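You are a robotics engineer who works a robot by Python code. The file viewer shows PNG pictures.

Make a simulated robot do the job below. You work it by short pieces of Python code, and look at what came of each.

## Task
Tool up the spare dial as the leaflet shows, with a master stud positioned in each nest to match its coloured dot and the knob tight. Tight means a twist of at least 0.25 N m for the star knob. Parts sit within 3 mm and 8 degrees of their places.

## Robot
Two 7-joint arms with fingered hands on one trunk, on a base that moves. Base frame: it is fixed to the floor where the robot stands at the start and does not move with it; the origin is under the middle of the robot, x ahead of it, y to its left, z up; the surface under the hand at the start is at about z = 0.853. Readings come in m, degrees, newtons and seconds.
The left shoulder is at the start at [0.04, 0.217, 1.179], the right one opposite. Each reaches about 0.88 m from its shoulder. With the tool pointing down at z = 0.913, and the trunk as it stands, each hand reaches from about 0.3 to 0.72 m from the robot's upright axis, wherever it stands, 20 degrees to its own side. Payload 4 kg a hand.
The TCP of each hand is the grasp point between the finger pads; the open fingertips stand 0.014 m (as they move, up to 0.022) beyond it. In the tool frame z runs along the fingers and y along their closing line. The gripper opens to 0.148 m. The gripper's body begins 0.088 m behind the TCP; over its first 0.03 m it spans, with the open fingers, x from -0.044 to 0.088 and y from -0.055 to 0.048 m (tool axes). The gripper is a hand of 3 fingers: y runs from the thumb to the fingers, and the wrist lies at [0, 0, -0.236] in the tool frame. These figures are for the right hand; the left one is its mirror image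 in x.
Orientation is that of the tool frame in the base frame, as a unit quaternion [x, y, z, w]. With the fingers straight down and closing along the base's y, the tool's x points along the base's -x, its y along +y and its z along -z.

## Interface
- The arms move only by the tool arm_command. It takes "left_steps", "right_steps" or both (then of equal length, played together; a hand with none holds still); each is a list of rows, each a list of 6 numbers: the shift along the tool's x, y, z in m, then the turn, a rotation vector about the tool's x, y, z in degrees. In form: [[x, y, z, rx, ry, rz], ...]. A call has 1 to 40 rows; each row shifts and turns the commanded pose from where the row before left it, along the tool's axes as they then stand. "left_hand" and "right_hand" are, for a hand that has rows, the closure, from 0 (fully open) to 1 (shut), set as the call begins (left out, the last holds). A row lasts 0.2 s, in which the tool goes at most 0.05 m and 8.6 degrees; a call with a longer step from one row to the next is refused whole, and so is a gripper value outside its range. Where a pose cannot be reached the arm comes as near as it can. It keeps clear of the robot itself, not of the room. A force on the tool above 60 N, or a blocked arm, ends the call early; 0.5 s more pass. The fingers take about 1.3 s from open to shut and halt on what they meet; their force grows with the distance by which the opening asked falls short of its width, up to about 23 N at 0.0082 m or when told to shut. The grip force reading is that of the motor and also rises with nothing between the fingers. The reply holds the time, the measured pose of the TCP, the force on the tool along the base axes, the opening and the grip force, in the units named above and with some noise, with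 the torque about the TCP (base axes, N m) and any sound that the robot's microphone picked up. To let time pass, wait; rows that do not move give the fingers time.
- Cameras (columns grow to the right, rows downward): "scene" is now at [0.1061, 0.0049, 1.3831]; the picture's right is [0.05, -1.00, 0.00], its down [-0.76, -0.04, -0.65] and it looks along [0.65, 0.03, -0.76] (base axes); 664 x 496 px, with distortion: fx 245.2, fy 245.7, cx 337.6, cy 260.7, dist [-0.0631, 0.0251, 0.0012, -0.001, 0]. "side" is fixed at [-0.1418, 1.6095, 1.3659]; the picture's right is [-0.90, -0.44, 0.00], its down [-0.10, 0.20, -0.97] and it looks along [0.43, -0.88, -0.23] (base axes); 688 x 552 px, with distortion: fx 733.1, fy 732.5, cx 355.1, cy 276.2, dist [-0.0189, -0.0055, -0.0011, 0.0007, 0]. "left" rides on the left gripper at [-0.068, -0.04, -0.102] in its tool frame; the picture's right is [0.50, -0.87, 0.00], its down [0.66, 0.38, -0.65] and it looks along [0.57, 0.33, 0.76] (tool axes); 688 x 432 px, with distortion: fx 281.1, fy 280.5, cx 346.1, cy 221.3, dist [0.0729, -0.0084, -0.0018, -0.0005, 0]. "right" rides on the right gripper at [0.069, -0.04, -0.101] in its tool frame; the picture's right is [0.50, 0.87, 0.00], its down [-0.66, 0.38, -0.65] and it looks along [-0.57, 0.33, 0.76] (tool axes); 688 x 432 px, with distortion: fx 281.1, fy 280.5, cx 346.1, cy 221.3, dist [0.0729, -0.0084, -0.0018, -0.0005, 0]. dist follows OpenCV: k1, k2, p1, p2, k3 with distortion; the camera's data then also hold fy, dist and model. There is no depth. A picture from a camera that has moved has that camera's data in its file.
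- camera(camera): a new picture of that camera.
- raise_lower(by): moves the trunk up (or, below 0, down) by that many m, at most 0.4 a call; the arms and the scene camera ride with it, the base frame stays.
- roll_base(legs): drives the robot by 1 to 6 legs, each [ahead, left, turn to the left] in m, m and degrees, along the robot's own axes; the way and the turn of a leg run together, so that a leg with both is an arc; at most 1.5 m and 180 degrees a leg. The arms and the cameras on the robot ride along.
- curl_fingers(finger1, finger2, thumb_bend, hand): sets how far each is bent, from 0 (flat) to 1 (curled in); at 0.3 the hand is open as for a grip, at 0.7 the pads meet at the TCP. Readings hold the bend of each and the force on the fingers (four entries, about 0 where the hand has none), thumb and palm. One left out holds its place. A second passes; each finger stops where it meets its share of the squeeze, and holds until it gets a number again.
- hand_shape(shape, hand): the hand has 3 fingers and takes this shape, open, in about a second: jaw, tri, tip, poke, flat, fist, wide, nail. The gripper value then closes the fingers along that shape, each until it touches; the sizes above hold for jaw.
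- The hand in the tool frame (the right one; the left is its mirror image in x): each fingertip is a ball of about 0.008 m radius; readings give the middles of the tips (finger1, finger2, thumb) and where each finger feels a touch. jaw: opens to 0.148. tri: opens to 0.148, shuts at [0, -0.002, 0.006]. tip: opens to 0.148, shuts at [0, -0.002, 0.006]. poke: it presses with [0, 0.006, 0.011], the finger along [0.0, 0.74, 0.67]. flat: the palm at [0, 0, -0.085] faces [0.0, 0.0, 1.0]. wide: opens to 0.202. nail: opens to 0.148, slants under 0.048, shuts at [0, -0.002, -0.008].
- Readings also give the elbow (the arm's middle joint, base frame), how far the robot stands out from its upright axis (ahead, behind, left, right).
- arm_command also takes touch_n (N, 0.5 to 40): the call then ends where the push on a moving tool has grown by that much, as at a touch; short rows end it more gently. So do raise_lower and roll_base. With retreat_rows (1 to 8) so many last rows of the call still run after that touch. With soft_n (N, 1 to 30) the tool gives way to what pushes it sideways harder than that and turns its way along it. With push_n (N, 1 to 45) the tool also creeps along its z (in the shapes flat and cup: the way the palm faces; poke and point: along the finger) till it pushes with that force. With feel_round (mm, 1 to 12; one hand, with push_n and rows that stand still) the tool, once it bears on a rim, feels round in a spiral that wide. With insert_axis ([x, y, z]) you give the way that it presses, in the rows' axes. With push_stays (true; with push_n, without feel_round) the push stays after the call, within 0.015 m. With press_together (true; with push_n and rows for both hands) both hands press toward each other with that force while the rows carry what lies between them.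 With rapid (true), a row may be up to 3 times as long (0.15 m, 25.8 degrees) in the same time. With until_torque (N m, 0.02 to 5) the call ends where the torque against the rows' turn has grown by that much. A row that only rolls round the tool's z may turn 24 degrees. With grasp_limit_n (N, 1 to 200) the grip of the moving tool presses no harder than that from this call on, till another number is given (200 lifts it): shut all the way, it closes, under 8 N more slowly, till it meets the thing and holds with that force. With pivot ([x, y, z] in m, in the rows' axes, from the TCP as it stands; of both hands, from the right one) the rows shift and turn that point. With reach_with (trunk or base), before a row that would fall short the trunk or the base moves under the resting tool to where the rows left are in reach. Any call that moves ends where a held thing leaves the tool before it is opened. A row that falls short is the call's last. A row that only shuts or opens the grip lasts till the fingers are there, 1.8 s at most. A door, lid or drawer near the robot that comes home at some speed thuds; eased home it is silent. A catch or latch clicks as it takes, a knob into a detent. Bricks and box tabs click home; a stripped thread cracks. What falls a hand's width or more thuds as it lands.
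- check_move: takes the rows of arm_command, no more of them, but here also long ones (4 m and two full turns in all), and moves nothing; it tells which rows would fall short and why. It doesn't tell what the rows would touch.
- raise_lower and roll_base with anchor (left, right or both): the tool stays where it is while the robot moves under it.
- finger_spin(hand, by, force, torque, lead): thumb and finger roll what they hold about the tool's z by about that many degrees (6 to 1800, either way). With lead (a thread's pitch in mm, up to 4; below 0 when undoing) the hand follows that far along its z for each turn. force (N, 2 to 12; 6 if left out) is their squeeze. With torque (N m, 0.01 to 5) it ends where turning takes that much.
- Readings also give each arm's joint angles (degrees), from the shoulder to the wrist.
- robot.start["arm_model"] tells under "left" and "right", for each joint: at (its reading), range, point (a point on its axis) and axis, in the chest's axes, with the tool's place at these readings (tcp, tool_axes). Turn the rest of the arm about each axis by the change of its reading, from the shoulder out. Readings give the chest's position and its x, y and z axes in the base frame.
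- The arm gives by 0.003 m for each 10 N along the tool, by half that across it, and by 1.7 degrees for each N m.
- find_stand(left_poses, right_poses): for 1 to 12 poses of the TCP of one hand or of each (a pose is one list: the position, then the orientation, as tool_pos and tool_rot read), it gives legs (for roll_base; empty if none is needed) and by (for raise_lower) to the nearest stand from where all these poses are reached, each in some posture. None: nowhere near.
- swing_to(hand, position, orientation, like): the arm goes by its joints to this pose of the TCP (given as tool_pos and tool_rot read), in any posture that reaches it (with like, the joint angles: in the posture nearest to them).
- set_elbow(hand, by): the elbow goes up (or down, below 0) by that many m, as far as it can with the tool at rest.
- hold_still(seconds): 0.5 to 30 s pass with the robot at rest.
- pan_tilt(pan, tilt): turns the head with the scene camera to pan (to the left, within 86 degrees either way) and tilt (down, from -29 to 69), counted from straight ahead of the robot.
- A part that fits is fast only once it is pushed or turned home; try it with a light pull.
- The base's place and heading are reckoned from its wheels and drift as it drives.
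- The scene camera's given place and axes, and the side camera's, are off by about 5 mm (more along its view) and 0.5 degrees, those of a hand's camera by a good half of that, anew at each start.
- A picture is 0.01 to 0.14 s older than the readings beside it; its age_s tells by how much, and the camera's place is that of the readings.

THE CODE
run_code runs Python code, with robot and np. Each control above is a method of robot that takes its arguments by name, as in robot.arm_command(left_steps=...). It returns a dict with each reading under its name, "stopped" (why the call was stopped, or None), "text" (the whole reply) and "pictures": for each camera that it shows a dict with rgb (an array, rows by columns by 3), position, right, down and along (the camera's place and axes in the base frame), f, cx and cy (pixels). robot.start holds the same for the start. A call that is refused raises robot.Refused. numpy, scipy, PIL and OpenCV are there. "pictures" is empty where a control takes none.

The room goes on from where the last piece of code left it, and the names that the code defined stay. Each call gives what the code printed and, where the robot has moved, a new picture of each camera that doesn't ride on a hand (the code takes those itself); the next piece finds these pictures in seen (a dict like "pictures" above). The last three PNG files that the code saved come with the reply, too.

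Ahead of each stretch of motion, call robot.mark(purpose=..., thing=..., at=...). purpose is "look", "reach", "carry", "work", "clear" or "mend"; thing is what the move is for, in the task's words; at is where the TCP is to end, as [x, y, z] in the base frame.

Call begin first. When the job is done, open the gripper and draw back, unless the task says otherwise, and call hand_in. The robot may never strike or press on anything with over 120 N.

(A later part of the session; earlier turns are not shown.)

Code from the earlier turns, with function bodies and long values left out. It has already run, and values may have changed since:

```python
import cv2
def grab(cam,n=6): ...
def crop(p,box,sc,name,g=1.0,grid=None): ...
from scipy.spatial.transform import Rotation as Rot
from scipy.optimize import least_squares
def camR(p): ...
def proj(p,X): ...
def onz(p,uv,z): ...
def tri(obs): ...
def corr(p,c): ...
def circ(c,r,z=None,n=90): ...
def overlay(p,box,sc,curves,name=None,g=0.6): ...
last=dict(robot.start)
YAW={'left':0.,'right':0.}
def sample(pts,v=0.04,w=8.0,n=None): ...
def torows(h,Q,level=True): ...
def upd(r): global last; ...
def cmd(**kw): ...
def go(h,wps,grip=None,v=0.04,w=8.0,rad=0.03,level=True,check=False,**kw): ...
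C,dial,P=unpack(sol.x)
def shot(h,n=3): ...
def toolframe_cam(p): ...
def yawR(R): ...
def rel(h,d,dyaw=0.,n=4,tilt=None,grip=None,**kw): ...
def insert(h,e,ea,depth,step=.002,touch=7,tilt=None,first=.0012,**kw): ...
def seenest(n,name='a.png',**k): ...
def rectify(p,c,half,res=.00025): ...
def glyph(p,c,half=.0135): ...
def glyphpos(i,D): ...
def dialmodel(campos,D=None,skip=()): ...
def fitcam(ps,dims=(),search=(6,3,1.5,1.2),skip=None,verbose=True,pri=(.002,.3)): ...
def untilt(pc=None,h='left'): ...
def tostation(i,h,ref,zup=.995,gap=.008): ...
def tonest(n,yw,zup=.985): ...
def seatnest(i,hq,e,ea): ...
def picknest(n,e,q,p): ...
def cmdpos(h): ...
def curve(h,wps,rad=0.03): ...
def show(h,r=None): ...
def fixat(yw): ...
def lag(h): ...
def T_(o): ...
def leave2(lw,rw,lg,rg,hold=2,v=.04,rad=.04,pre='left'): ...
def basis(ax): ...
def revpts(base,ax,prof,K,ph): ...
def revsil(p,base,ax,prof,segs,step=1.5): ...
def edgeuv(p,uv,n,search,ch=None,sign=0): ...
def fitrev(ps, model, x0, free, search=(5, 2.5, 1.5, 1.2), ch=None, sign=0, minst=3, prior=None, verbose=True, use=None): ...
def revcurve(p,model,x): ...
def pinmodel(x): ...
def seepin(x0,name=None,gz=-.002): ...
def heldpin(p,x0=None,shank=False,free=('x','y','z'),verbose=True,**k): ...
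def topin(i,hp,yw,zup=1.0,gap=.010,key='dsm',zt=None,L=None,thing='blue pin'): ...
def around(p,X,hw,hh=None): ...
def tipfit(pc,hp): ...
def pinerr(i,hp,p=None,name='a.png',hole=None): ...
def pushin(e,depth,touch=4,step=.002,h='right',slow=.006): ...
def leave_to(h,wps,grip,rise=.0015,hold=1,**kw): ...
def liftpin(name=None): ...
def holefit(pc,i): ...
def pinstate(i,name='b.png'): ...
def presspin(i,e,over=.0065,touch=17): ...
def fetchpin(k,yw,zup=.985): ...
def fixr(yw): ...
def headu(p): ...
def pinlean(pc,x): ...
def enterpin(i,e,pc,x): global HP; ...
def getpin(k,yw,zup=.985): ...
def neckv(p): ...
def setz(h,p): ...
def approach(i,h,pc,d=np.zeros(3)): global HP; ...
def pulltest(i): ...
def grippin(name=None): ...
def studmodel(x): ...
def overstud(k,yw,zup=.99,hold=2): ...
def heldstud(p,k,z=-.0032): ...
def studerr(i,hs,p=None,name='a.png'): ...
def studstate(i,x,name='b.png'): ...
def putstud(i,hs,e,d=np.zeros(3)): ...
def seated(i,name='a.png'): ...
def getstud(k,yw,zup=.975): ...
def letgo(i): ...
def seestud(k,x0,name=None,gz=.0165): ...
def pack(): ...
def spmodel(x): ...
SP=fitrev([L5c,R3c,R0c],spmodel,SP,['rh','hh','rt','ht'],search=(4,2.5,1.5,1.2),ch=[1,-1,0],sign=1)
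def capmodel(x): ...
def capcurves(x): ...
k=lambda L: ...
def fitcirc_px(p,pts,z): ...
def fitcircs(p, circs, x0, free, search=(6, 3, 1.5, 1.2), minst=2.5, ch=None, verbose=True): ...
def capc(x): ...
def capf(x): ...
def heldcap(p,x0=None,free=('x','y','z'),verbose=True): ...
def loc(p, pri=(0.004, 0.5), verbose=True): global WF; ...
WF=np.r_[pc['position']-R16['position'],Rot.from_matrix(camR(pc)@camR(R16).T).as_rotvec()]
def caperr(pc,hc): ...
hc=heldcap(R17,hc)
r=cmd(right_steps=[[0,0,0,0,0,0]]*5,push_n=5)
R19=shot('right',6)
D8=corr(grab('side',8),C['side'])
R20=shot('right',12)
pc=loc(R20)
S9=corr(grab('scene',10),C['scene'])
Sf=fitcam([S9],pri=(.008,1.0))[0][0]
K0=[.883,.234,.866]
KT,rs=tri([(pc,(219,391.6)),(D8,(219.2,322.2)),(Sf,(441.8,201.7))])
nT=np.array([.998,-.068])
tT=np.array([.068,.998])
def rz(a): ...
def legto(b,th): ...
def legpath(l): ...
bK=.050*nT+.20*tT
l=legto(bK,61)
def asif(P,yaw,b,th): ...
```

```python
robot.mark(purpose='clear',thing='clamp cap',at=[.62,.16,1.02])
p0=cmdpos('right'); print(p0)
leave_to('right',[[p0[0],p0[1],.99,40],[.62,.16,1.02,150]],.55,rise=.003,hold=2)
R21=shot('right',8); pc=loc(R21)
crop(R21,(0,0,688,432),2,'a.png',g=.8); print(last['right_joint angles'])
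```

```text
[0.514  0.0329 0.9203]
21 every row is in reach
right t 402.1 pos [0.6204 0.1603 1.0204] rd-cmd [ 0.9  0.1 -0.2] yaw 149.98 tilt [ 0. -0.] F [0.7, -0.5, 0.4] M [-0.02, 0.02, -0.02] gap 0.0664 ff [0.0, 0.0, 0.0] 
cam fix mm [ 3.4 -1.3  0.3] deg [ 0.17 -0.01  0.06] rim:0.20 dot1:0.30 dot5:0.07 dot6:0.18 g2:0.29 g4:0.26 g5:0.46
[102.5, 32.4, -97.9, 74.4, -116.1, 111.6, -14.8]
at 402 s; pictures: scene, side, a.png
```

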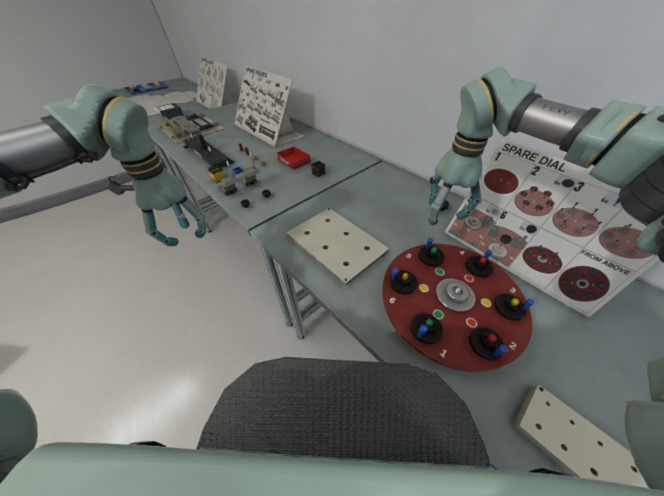

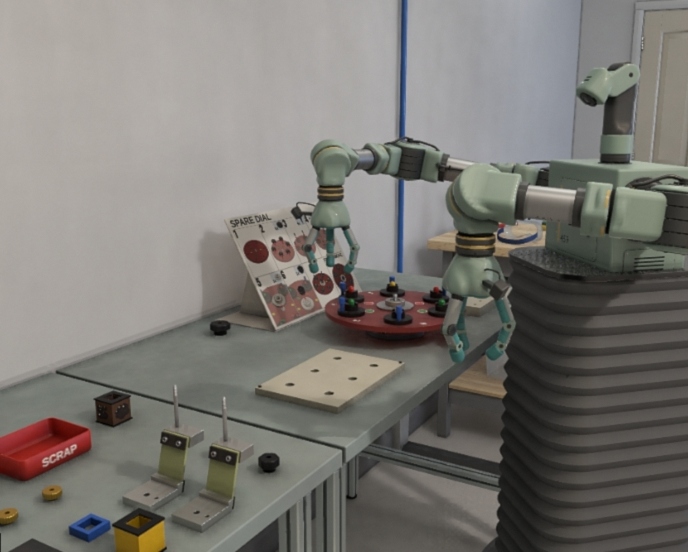

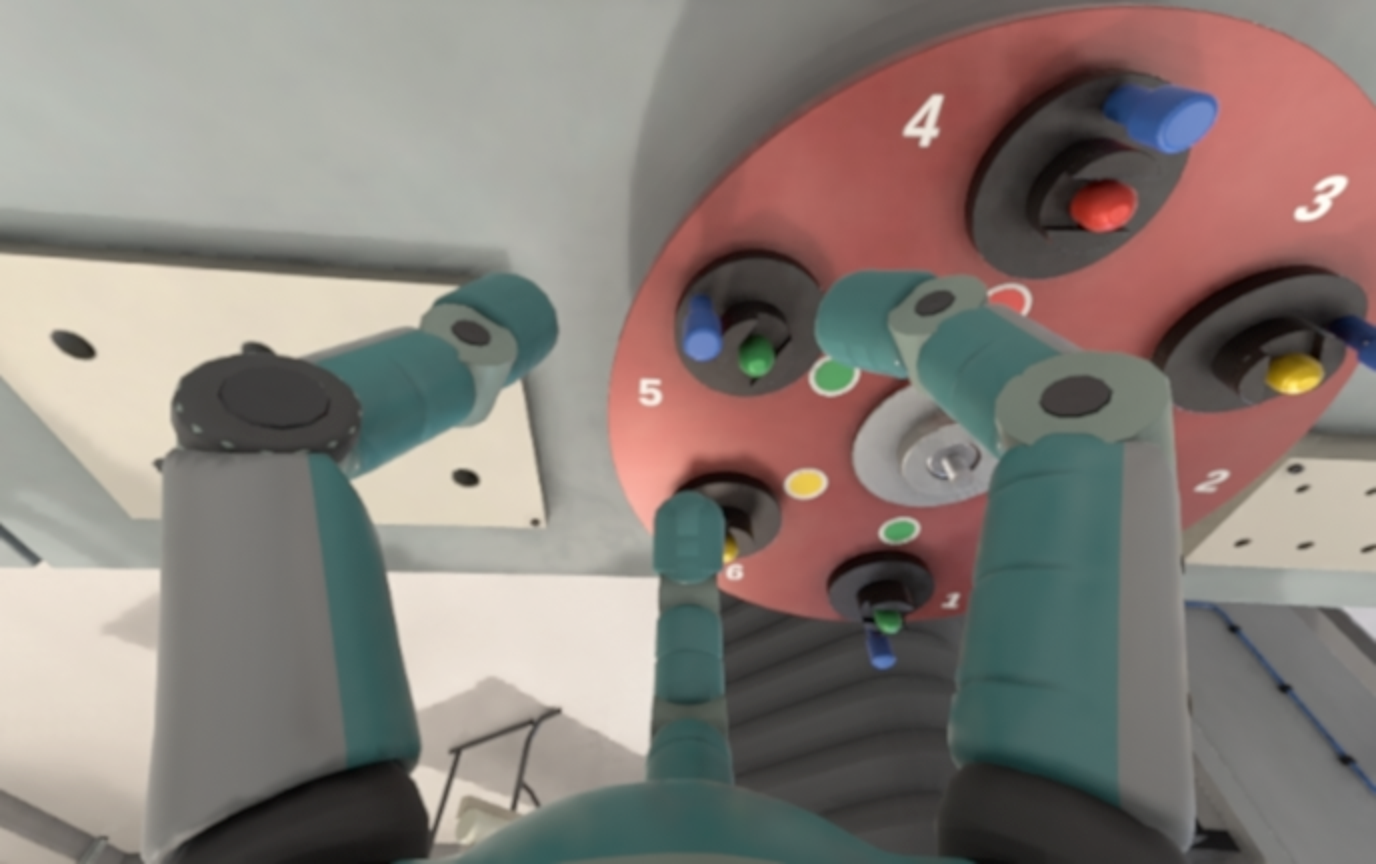

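```python
E=onz(pc,[(20,284),(100,284.5),(220,286),(320,288),(610,301),(680,303)],.842); print(E, E[:,:2]@nT)
print('trolley shadow/foot',onz(pc,[(245,340),(210,357),(320,385),(230,420),(218,425)],0))
print('handle',onz(pc,[(228,374),(280,355)],.9))
Lq=shot('left',4); crop(Lq,(0,0,688,432),1.5,'a.png',g=.8); print(Lq['position'],Lq['along'])
```

```text
[[ 0.3418  0.6437  0.842 ]
 [ 0.3356  0.5361  0.842 ]
 [ 0.3245  0.3597  0.842 ]
 [ 0.3146  0.1994  0.842 ]
 [ 0.2802 -0.2758  0.842 ]
 [ 0.2773 -0.38    0.842 ]] [0.2973 0.2985 0.2994 0.3004 0.2984 0.3026]
trolley shadow/foot [[-1.5136  0.9919  0.    ]
 [-1.7895  1.3523  0.    ]
 [-2.4569  0.4569  0.    ]
 [-3.4598  1.6254  0.    ]
 [-3.6328  1.8193  0.    ]]
handle [[0.1348 0.3796 0.9   ]
 [0.2058 0.2719 0.9   ]]
Traceback (most recent call last):
  File "code136", line 4, in <module>
    Lq=shot('left',4); crop(Lq,(0,0,688,432),1.5,'a.png',g=.8); print(Lq['position'],Lq['along'])
                       ~~~~^^^^^^^^^^^^^^^^^^^^^^^^^^^^^^^^^^^
  File "code3", line 5, in crop
    im=Image.fromarray(gam(a,g)).crop(box); im=im.resize((im.width*sc,im.height*sc),Image.BICUBIC)
                                               ~~~~~~~~~^^^^^^^^^^^^^^^^^^^^^^^^^^^^^^^^^^^^^^^^^^
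TypeError: 'float' object cannot be interpreted as an integer
at 402 s; pictures: none, as the robot has not moved
```

```python
robot.mark(purpose='reach',thing='star knob',at=[.880,.232,.867])
bK=.047*nT+.205*tT; l=legto(bK,61); print(l,legpath(l))
r=upd(robot.roll_base(legs=[l],anchor='right')); YAW['left']+=20.5
print(r['stopped'],r['robot x, y, heading'],r['right_joint angles'],r['right_elbow'])
r=upd(robot.hand_shape(shape='tip',hand='right')); show('right'); print(r['right_fingertips'])
R22=shot('right',8); pc=loc(R22,pri=(.008,.8)); print(WF[:3]*1000,np.degrees(WF[3:]))
crop(R22,(0,0,688,432),2,'a.png',g=.8)
```

```text
[0.21859723222446117, 0.12920827385247854, 20.5] (array([0.0608, 0.2014]), array([0.024, 0.021, 0.019, 0.018, 0.016, 0.015, 0.014, 0.014, 0.014, 0.013, 0.014, 0.014, 0.015, 0.016, 0.017, 0.019, 0.021, 0.023, 0.026, 0.028]))
None [0.0563, 0.1996, 61.2] [114.8, 104.6, -92.4, 125.5, -138.7, 143.5, -33.4] [0.552, -0.0944, 1.1532]
right t 408.7 pos [0.6112 0.1643 1.0188] rd-cmd [ 0.8 -0.4 -1.5] yaw 150.45 tilt [-0.24  0.42] F [0.5, -0.5, 0.3] M [-0.03, -0.01, 0.0] gap 0.1383 ff [0.0, 0.0, 0.1] 
[[0.0696, 0.0399, 0.0061], [-0.0696, 0.0396, 0.0063], [-0.0004, -0.0795, 0.0061]]
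cam fix mm [-1.  -1.3  0.1] deg [-0.14 -0.09  0.07] rim:0.35 dot1:0.19 dot4:0.17 dot5:0.06 dot6:0.17 g1:0.25 g4:0.06 g5:0.27 g6:0.17
[ 1.4534 -9.8397  1.1312] [-0.0284 -0.0611 -0.6135]
at 409 s; pictures: scene, side, a.png
```

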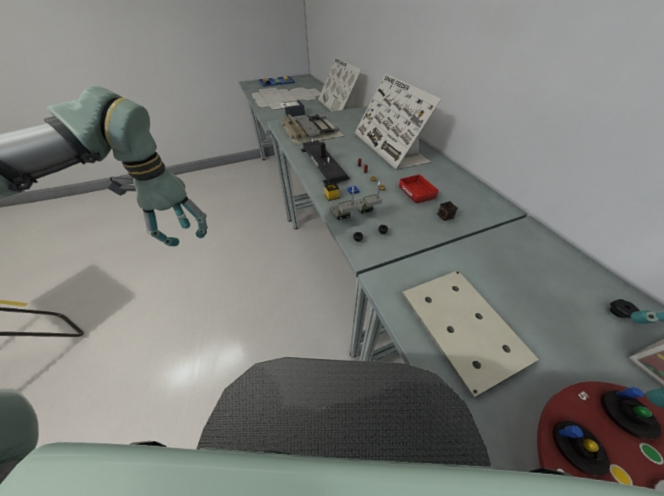

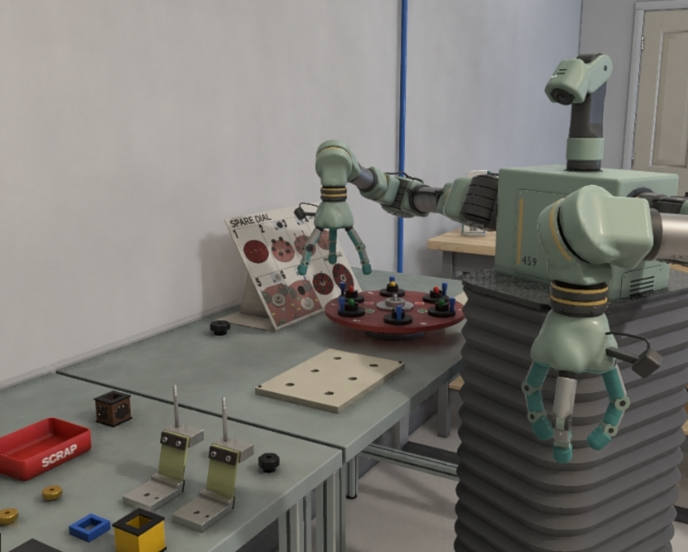

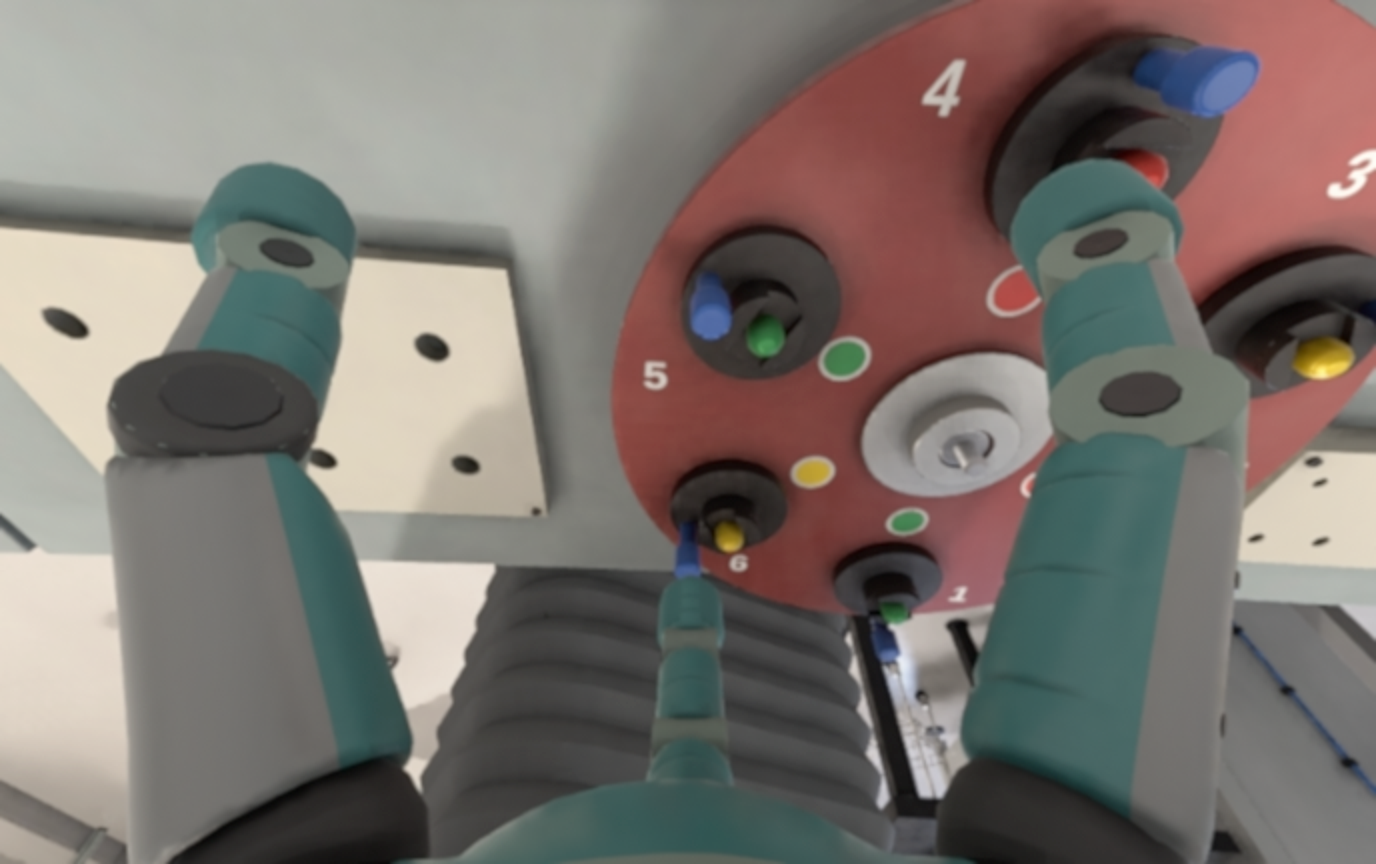

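```python
def toodo(X,p,pc): 
    R=camR(pc)@camR(p).T; return p['position']+R.T@(np.array(X,float)-pc['position'])
Ko=toodo(KT,R22,pc); print(Ko)
wps=[[.75,.265,1.0,215],[Ko[0]-.01,Ko[1]+.015,.965,240],[Ko[0],Ko[1]+.002,.905,240]]
Q=sample(curve('right',wps,.035),.035); rows=torows('right',Q); txt=robot.check_move(right_steps=rows)['text']; print(len(rows),txt)
assert 'every row' in txt
go('right',wps,grip=.47,v=.035,rad=.035); print(last['right_joint angles'],last['right_fingertips'])
R23=shot('right',10); crop(R23,(0,0,688,432),2,'a.png',g=.7); crop(R23,(280,110,410,240),8,'b.png',g=.5,grid=10)
```

```text
[0.8772 0.244  0.8653]
15 every row is in reach
right fingertips at the last pose, as now bent (base frame): [[0.948, 0.287, 0.899], [0.877, 0.165, 0.899], [0.805, 0.287, 0.899]]
right t 413.0 pos [0.8766 0.2449 0.9055] rd-cmd [ 0.2 -0.9 -0.2] yaw 239.84 tilt [-0.14 -0.21] F [1.0, 0.4, -0.2] M [0.02, -0.01, 0.0] gap 0.0786 ff [0.1, 0.0, 0.0] 
[87.2, 68.3, -95.7, 40.9, -115.7, 100.9, -147.5] [[0.0413, 0.0244, 0.0067], [-0.0402, 0.0234, 0.0057], [-0.0002, -0.0469, 0.0069]]
at 413 s; pictures: scene, side, a.png, b.png
```

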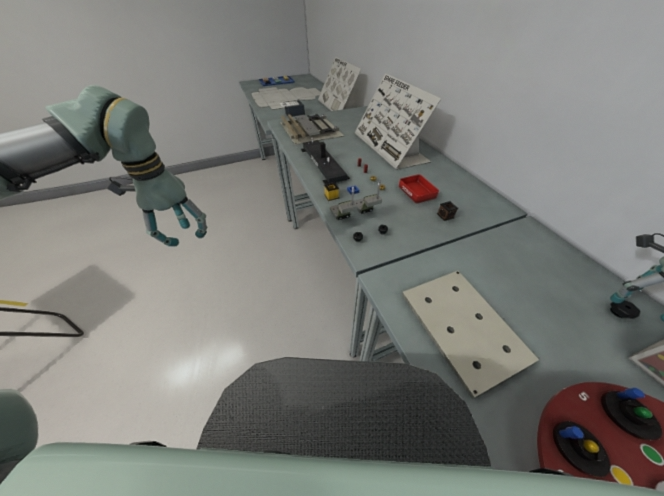

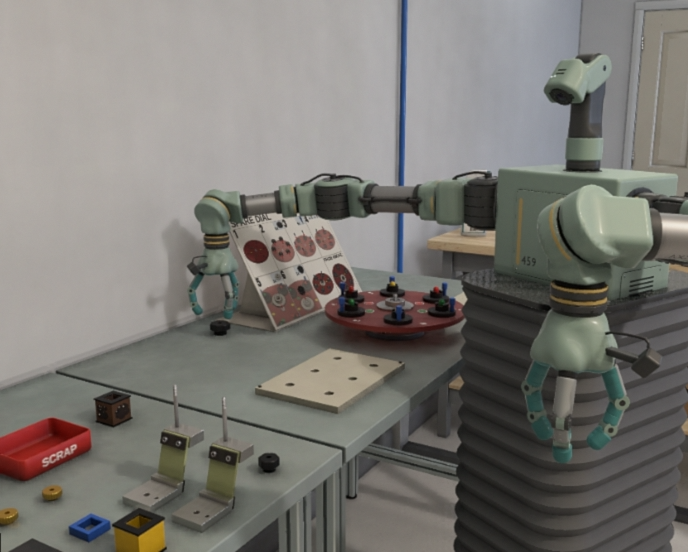

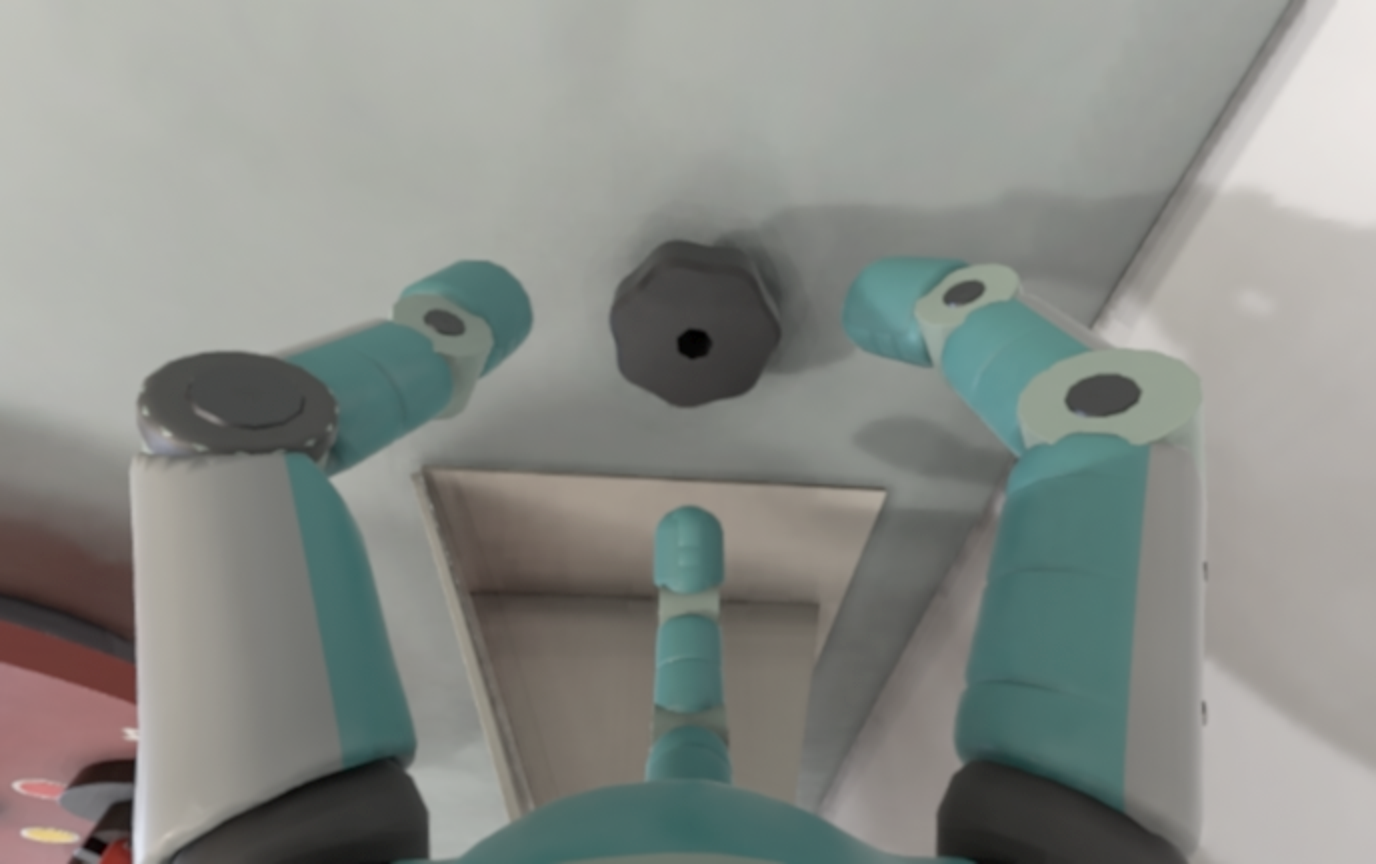

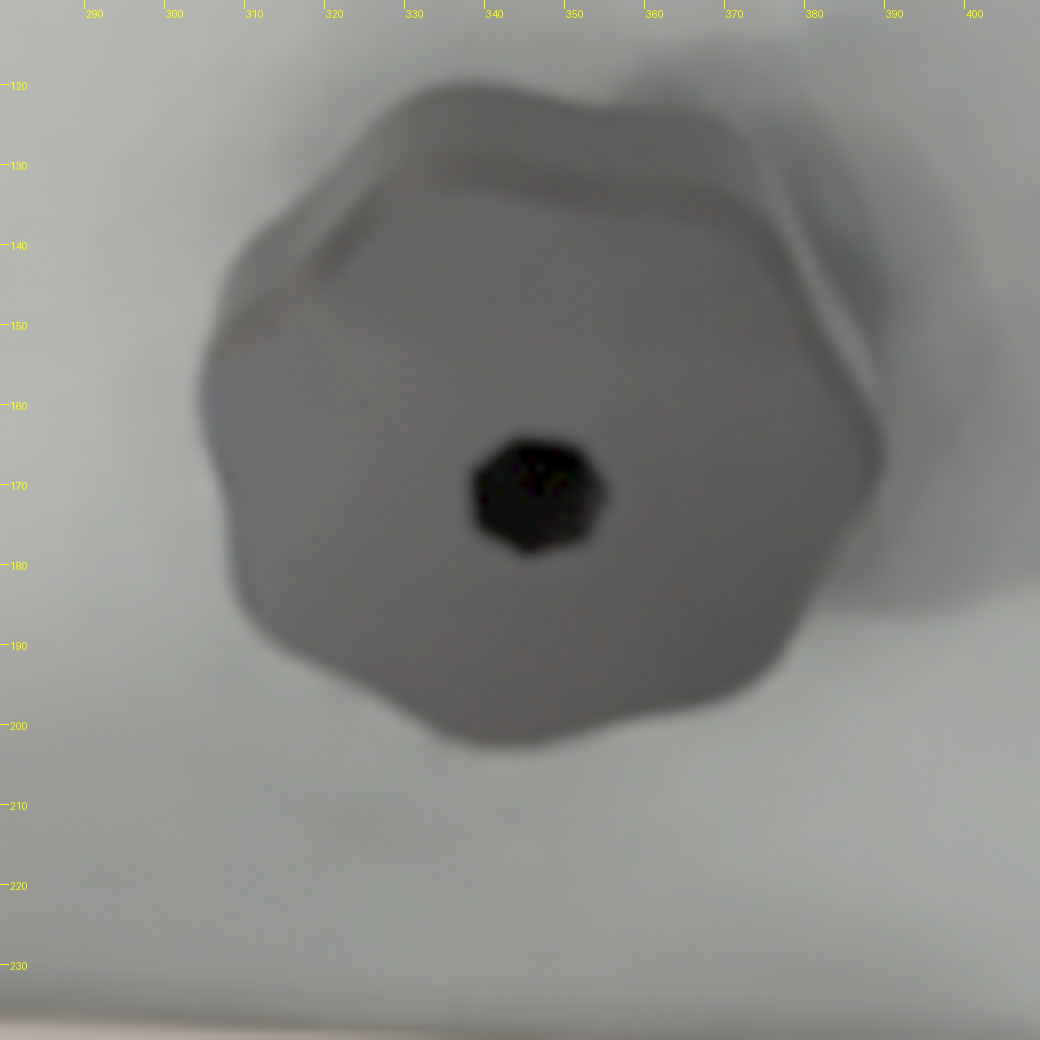

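```python
def knobring(x,z,R=None,n=140):
    A=np.linspace(0,2*np.pi,n,endpoint=False); r=(R or x['R'])*(1-x['a']+x['a']*np.cos(7*(A-x['ph'])))
    M=Rot.from_rotvec([x.get('rx',0),x.get('ry',0),0]).as_matrix()
    return np.array([x['x'],x['y'],x['z']])+np.c_[r*np.cos(A),r*np.sin(A),np.full(n,z)]@M.T
def knobrings(x): return [knobring(x,-x['h1']),knobring(x,-x['h0']),knobring(x,0,x['rh'])]
def knobobs(p,x,sr):
    ob=[]; rings=knobrings(x); UV=[proj(p,q) for q in rings]
    for j,uv in enumerate(UV):
        t=np.roll(uv,-1,0)-np.roll(uv,1,0); n=np.c_[t[:,1],-t[:,0]]; n/=np.linalg.norm(n,axis=1)[:,None]; n*=np.sign(np.sum(n*(uv-uv.mean(0)),1))[:,None]
        e,st=edgeuv(p,uv,n,sr,[.33,.33,.33],1); ok=st>2
        if j<2:
            d=(UV[j]-UV[1-j]); d/=np.linalg.norm(d,axis=1)[:,None]; ok&=np.sum(d*n,1)>.25
            poly=UV[1-j].astype(np.float32); ok&=np.array([cv2.pointPolygonTest(poly,(float(a),float(b)),True)<-1.5 for a,b in uv])
        ob.append((ok,n,e))
    return ob
def fitknob(ps,x0,free,search=(6,3,1.5,1.2),w=(1,1,.6),prior=None):
    x=dict(x0)
    for it,sr in enumerate(search):
        O=[knobobs(p,x,sr) for p in ps]
        def f(v):
            y=dict(x); y.update(zip(free,v)); rg=knobrings(y)
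            r=[np.sum((proj(p,q)-e)*n,1)[ok]*w_ for p,ob in zip(ps,O) for q,(ok,n,e),w_ in zip(rg,ob,w)]
            if prior: r.append(np.array([(y[k]-x0[k])/s*.6 for k,s in prior.items()]))
            return np.concatenate(r)
        s=least_squares(f,[x[k] for k in free],loss='soft_l1' if it==0 else 'cauchy',f_scale=[1,.6,.35,.3][min(it,3)],x_scale=[.03 if k in('ph','a','rx','ry') else 1e-3 for k in free]); x.update(zip(free,map(float,s.x)))
    print({k:round(x[k],4) for k in free},'n',[[int(o[0].sum()) for o in ob] for ob in O],'res %.2f'%np.median(np.abs(s.fun))); return x
c0=np.ravel(onz(R23,[346.7,171.2],.8653)); l0=np.ravel(onz(R23,[342,203],.862)); print(c0,l0)
KN=dict(x=c0[0],y=c0[1],z=.8653,R=.024,a=.05,ph=float(np.arctan2(*(l0-c0)[1::-1])),h1=.003,h0=.016,rh=.0047)
KN=fitknob([R23],KN,['x','y','R','a','ph','h1','h0','rh'])
overlay(R23,(280,110,410,240),8,knobrings(KN),'a.png',.5); print(R23['vt'][0],R23['rd'][0])
```

```text
[0.8778 0.2428 0.8653] [0.8747 0.2174 0.862 ]
{'x': 0.8777, 'y': 0.2425, 'R': 0.0252, 'a': 0.0381, 'ph': -1.7239, 'h1': 0.0022, 'h0': 0.0141, 'rh': 0.0055} n [[77, 41, 140]] res 0.05
[0.8761 0.2453 0.9052] [0.8766 0.2449 0.9055]
at 413 s; pictures: a.png
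```

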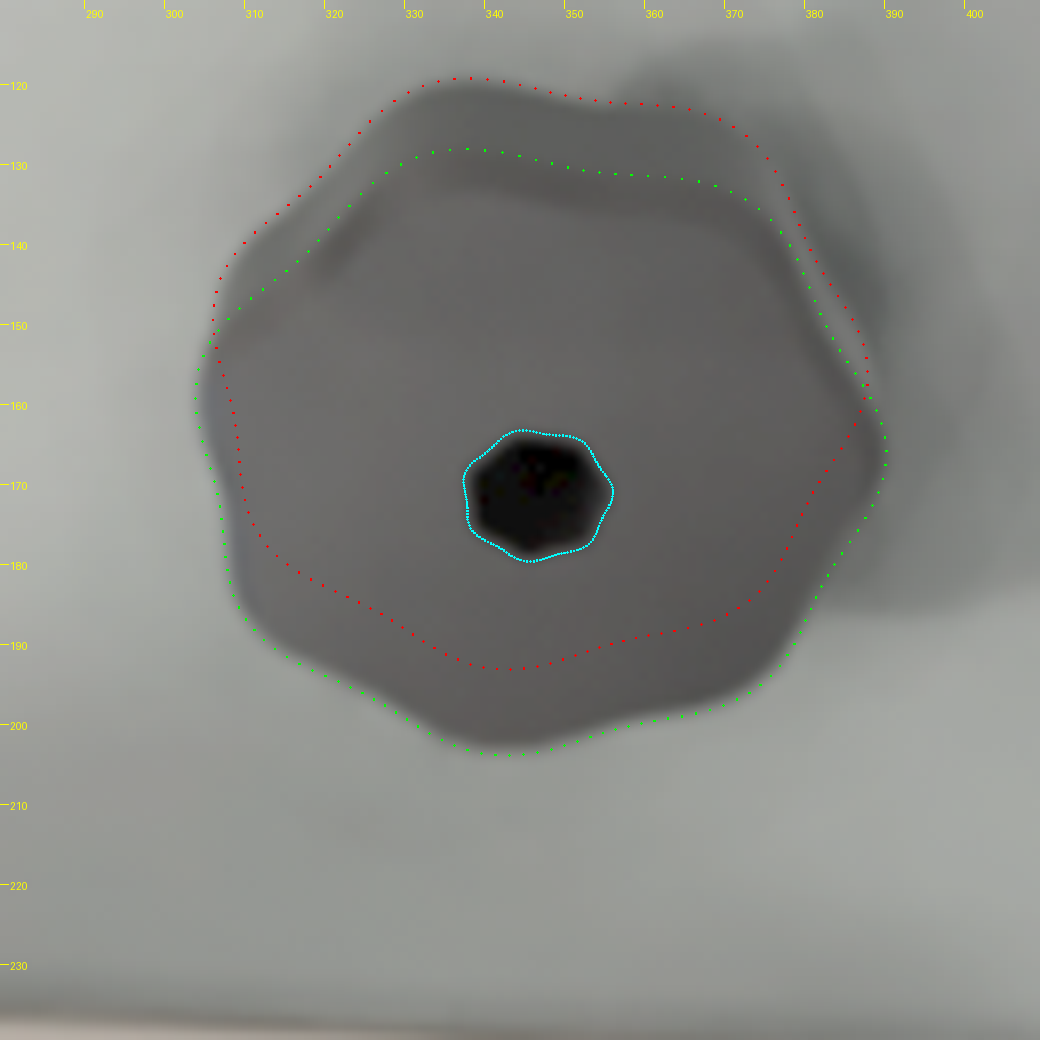

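```python
e=np.r_[np.array([KN['x'],KN['y']])-R23['vt'][0][:2],0]+lag('right')*.5; dz=.863-cmdpos('right')[2]; print(e*1000,dz)
rel('right',[e[0],e[1],dz],n=5,grip=.565)
R24=shot('right',10)
k1=fitknob([R24],KN,['x','y','z','ph'])
k2=fitknob([R23,R24],k1,['x','y','z','R','ph','h1','h0','rh'])
overlay(R24,(260,130,430,280),6,knobrings(k1),'a.png',.5); print(R24['vt'][0],R24['rd'][0],last['right_fingertips'])
D9=corr(grab('side',8),C['side']); crop(D9,(190,295,250,345),16,'b.png',g=.6)
```

```text
[ 1.7467 -3.067   0.    ] -0.042726353126243954
right t 414.3 pos [0.8786 0.2412 0.8616] rd-cmd [ 0.  -1.7 -0.6] yaw 239.84 tilt [-0.14 -0.21] F [0.1, 0.2, -0.7] M [-0.01, -0.01, 0.0] gap 0.065 ff [0.1, 0.0, 0.0] 
{'x': 0.8778, 'y': 0.2425, 'z': 0.8681, 'ph': -1.7287} n [[62, 23, 140]] res 0.05
{'x': 0.8778, 'y': 0.2486, 'z': 0.8756, 'R': 0.0233, 'ph': -1.7224, 'h1': 0.0021, 'h0': 0.0131, 'rh': 0.0051} n [[77, 40, 140], [63, 23, 140]] res 0.11
[0.8779 0.2412 0.8646] [0.8786 0.2412 0.8616] [[0.0336, 0.0205, 0.0061], [-0.0343, 0.02, 0.0059], [0.0003, -0.04, 0.005]]
at 414 s; pictures: scene, side, a.png, b.png
```

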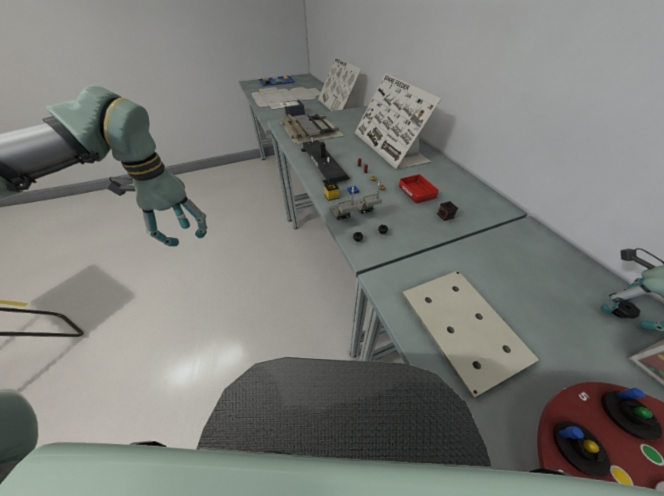

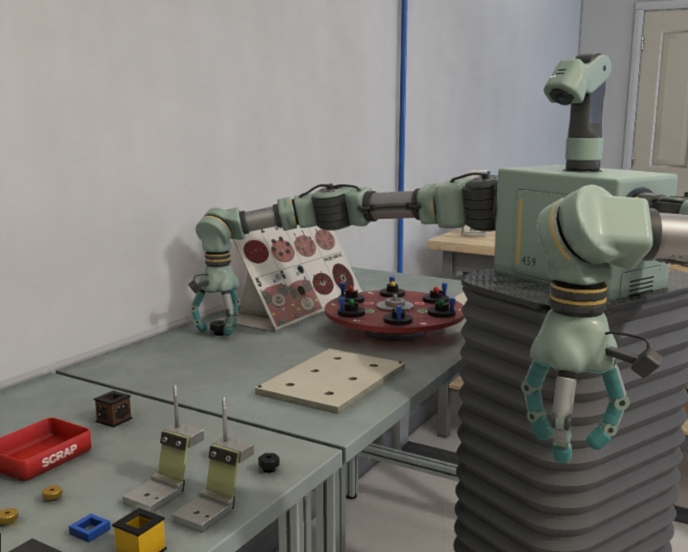

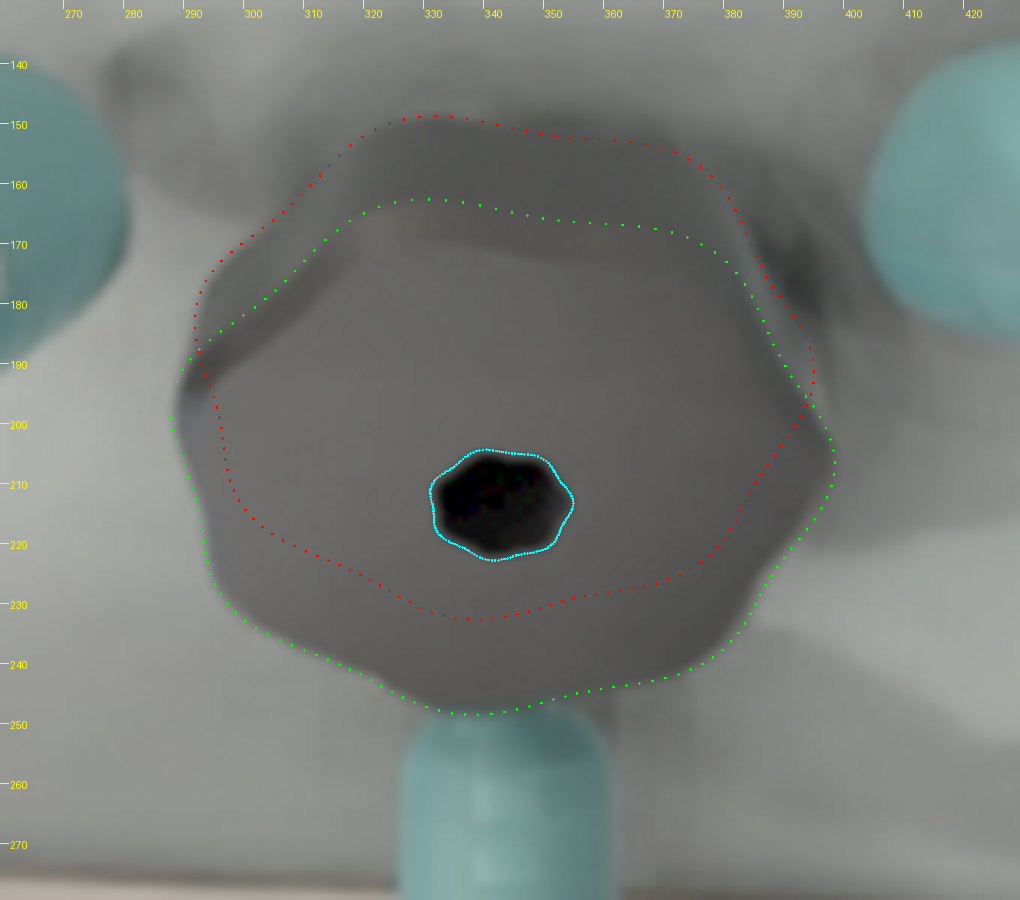

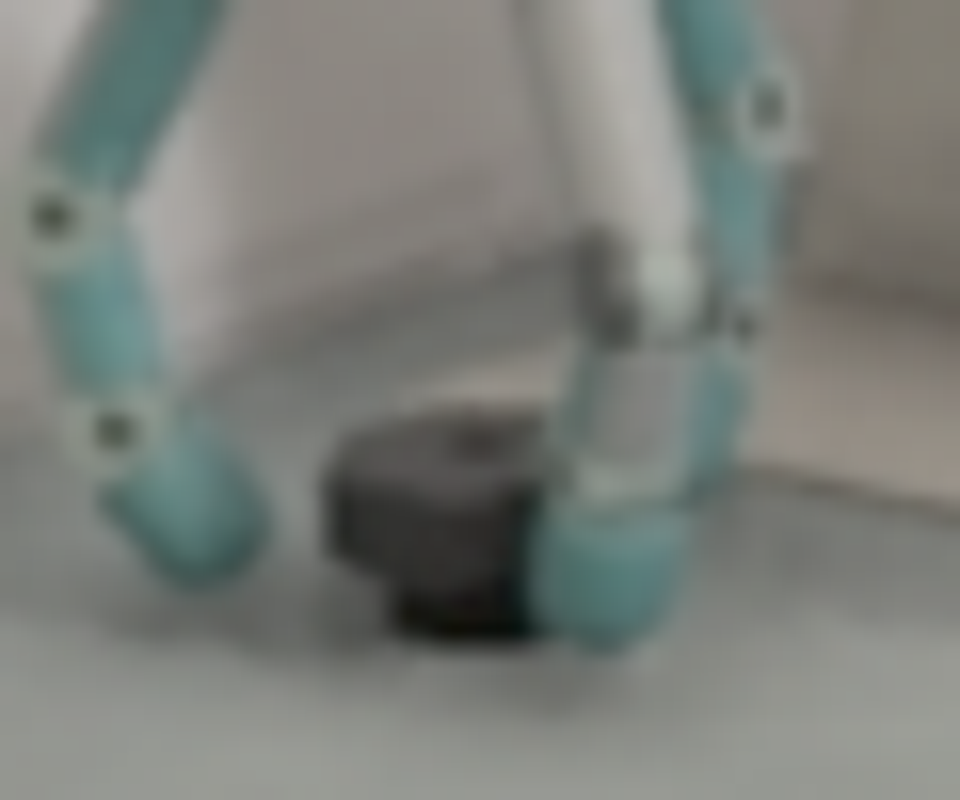

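```python
r=cmd(right_steps=[[0,0,0,0,0,0]],right_hand=1.0,grasp_limit_n=16); show('right'); print(r.get('right_touch'),r['right_fingertips'],r['right_gripper_force'])
def heldknob(p,x0,free=('x','y','z','ph','rx','ry'),name='a.png',search=(6,3,1.5,1.2)):
    tc=toolframe_cam(p); x=fitknob([tc],x0,list(free),search=search,prior={k:.05 for k in ('rx','ry') if k in free})
    if name: overlay(tc,(260,130,430,280),6,knobrings(x),name,.5)
    return x
R25=shot('right',8)
hk=heldknob(R25,dict(k1,x=-.0008,y=.0005,z=.0035,ph=k1['ph']-np.radians(239.84),rx=0,ry=0))
```

```text
right t 415.7 pos [0.8787 0.2411 0.8616] rd-cmd [-0.1 -1.7 -0.7] yaw 239.84 tilt [-0.14 -0.21] F [-0.2, -0.4, -0.3] M [-0.03, 0.01, -0.03] gap 0.0458 ff [9.8, 9.0, 9.9] 
[[0.0217, 0.0141, 0.0057], [-0.0198, 0.0113, 0.0052], [0.0016, -0.0247, 0.0059]] [[0.0272, 0.0168, 0.0053], [-0.0246, 0.0143, 0.0046], [0.0, -0.0307, 0.0053]] 16.2
{'x': -0.0008, 'y': 0.001, 'z': 0.0036, 'ph': -5.9441, 'rx': -0.0031, 'ry': -0.0054} n [[56, 14, 140]] res 0.07
at 416 s; pictures: scene, side, a.png
```

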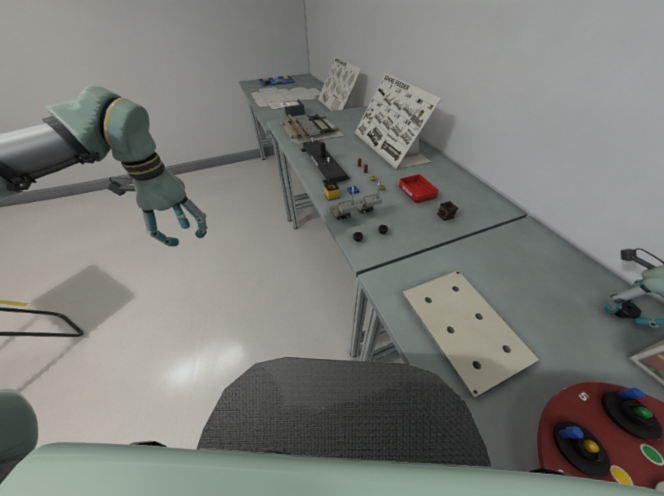

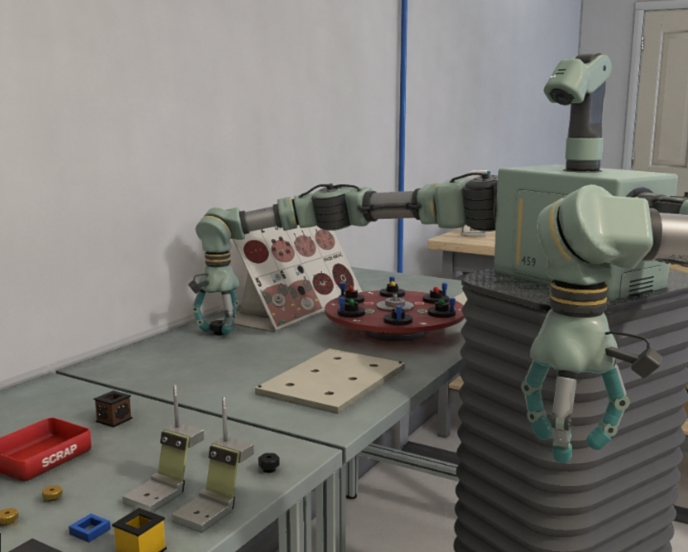

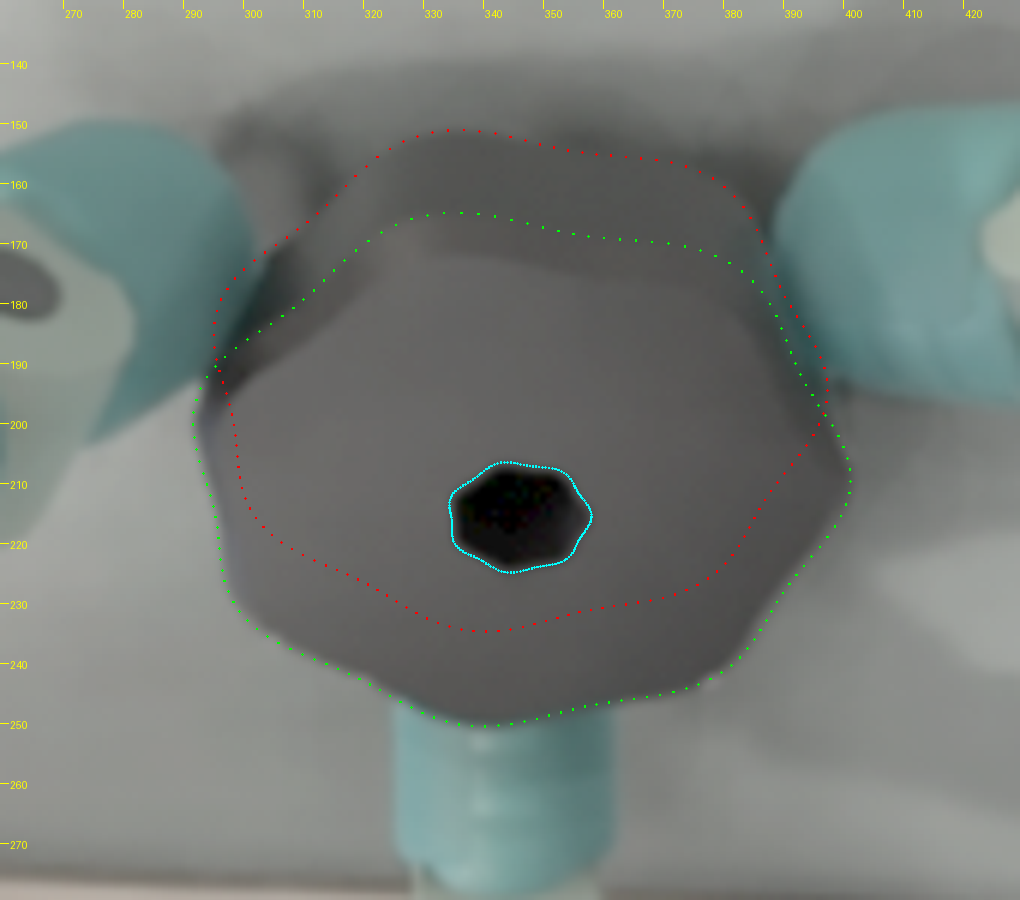

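```python
So=toodo([SP['x'],SP['y'],.9335],R22,pc); print(So)
def chk(wps,extra_rows=()):
    Q=sample(curve('right',wps,.035),.08,16); rows=torows('right',Q)+list(extra_rows); t=robot.check_move(right_steps=rows)['text']; print(len(rows),t.split('\nright fingertips')[0][:600])
base=[[.874,.256,.95,240],[.75,.26,1.0,240],[.60,.13,1.0,250],[So[0],So[1],.99,260],[So[0],So[1],.945,260]]
chk(base)
for a in (200,280,330): chk(base,[[0,0,0,0,0,a/4]]*4)
chk(base[:-1]+[[So[0]-.03,So[1]+.01,.945,260]])
```

```text
[0.5118 0.0347 0.9325]
9 every row is in reach
13 right hand would fall short: row 12, 13 (row 12: joint 4, 5, 6 at its end (1 is at the shoulder); short by 0.003 m and 8.0 degrees; the last pose is in reach with the trunk moved by -0.05 m; with reach_with the robot looks for a place from which the rows are in reach)
13 right hand would fall short: row 11, 12, 13 (row 11: joint 4, 5, 6 at its end (1 is at the shoulder); short by 0.003 m and 43.0 degrees; the last pose is in reach with the trunk moved by -0.05 m; with reach_with the robot looks for a place from which the rows are in reach)
13 right hand would fall short: row 11, 12, 13 (row 11: joint 4, 5, 6 at its end (1 is at the shoulder); short by 0.003 m and 24.0 degrees; the last pose is in reach with the trunk moved by -0.05 m; with reach_with the robot looks for a place from which the rows are in reach)
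9 right hand would fall short: row 8, 9 (row 8: joint 4 at its end (1 is at the shoulder); short by 0.026 m and 1.0 degrees; the last pose is in reach with the trunk moved by -0.15 m; with reach_with the robot looks for a place from which the rows are in reach)
at 416 s; pictures: scene, side
```

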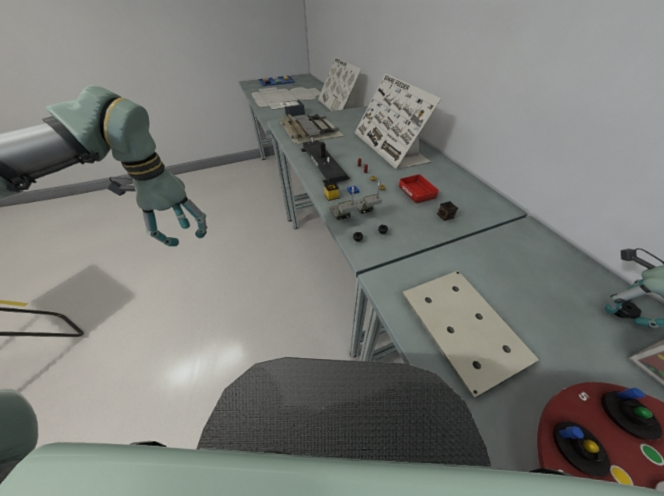

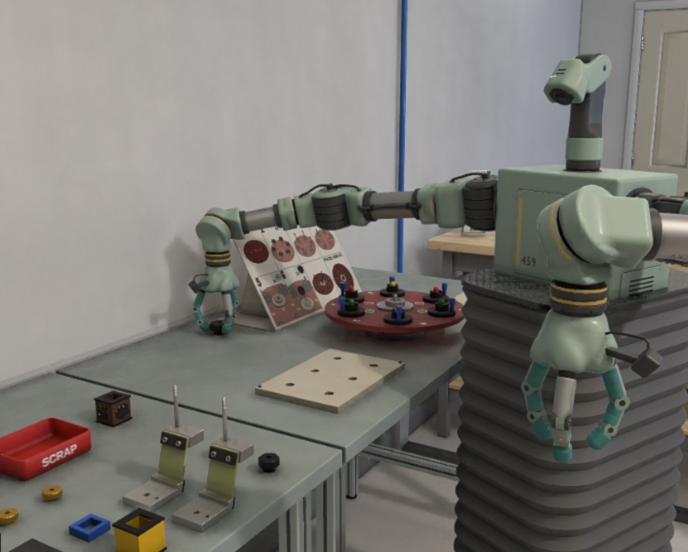

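```python
robot.mark(purpose='carry',thing='star knob',at=[.512,.03,.955])
p0=cmdpos('right')
go('right',[[p0[0],p0[1],.90,240],[.865,.26,.96,240],[.75,.255,1.0,242],[.61,.15,1.005,250]],v=.035,rad=.035)
print(last['right_joint angles'])
bS=.016*nT-.03*tT; l=legto(bS,38); print(l,legpath(l))
R26=shot('right',6); hk=heldknob(R26,hk)
```

```text
right t 419.4 pos [0.6091 0.1499 1.0039] rd-cmd [-0.4  0.7  0.6] yaw 250.05 tilt [ 0.13 -0.19] F [0.4, -0.2, -0.3] M [0.0, 0.05, -0.01] gap 0.0459 ff [15.1, 12.4, 13.8] 
[105.7, 107.5, -87.6, 126.8, -134.4, 135.7, -129.5]
[-0.2044116291714127, -0.11794598793716156, -23.200000000000003] (array([ 0.0139, -0.031 ]), array([0.03 , 0.028, 0.026, 0.024, 0.022, 0.021, 0.02 , 0.019, 0.019, 0.019, 0.019, 0.02 , 0.02 , 0.022, 0.023, 0.025, 0.027, 0.029, 0.032, 0.035]))
{'x': -0.0013, 'y': 0.0011, 'z': 0.0036, 'ph': -5.9436, 'rx': -0.0185, 'ry': -0.0161} n [[50, 36, 140]] res 0.10
at 419 s; pictures: scene, side, a.png
```

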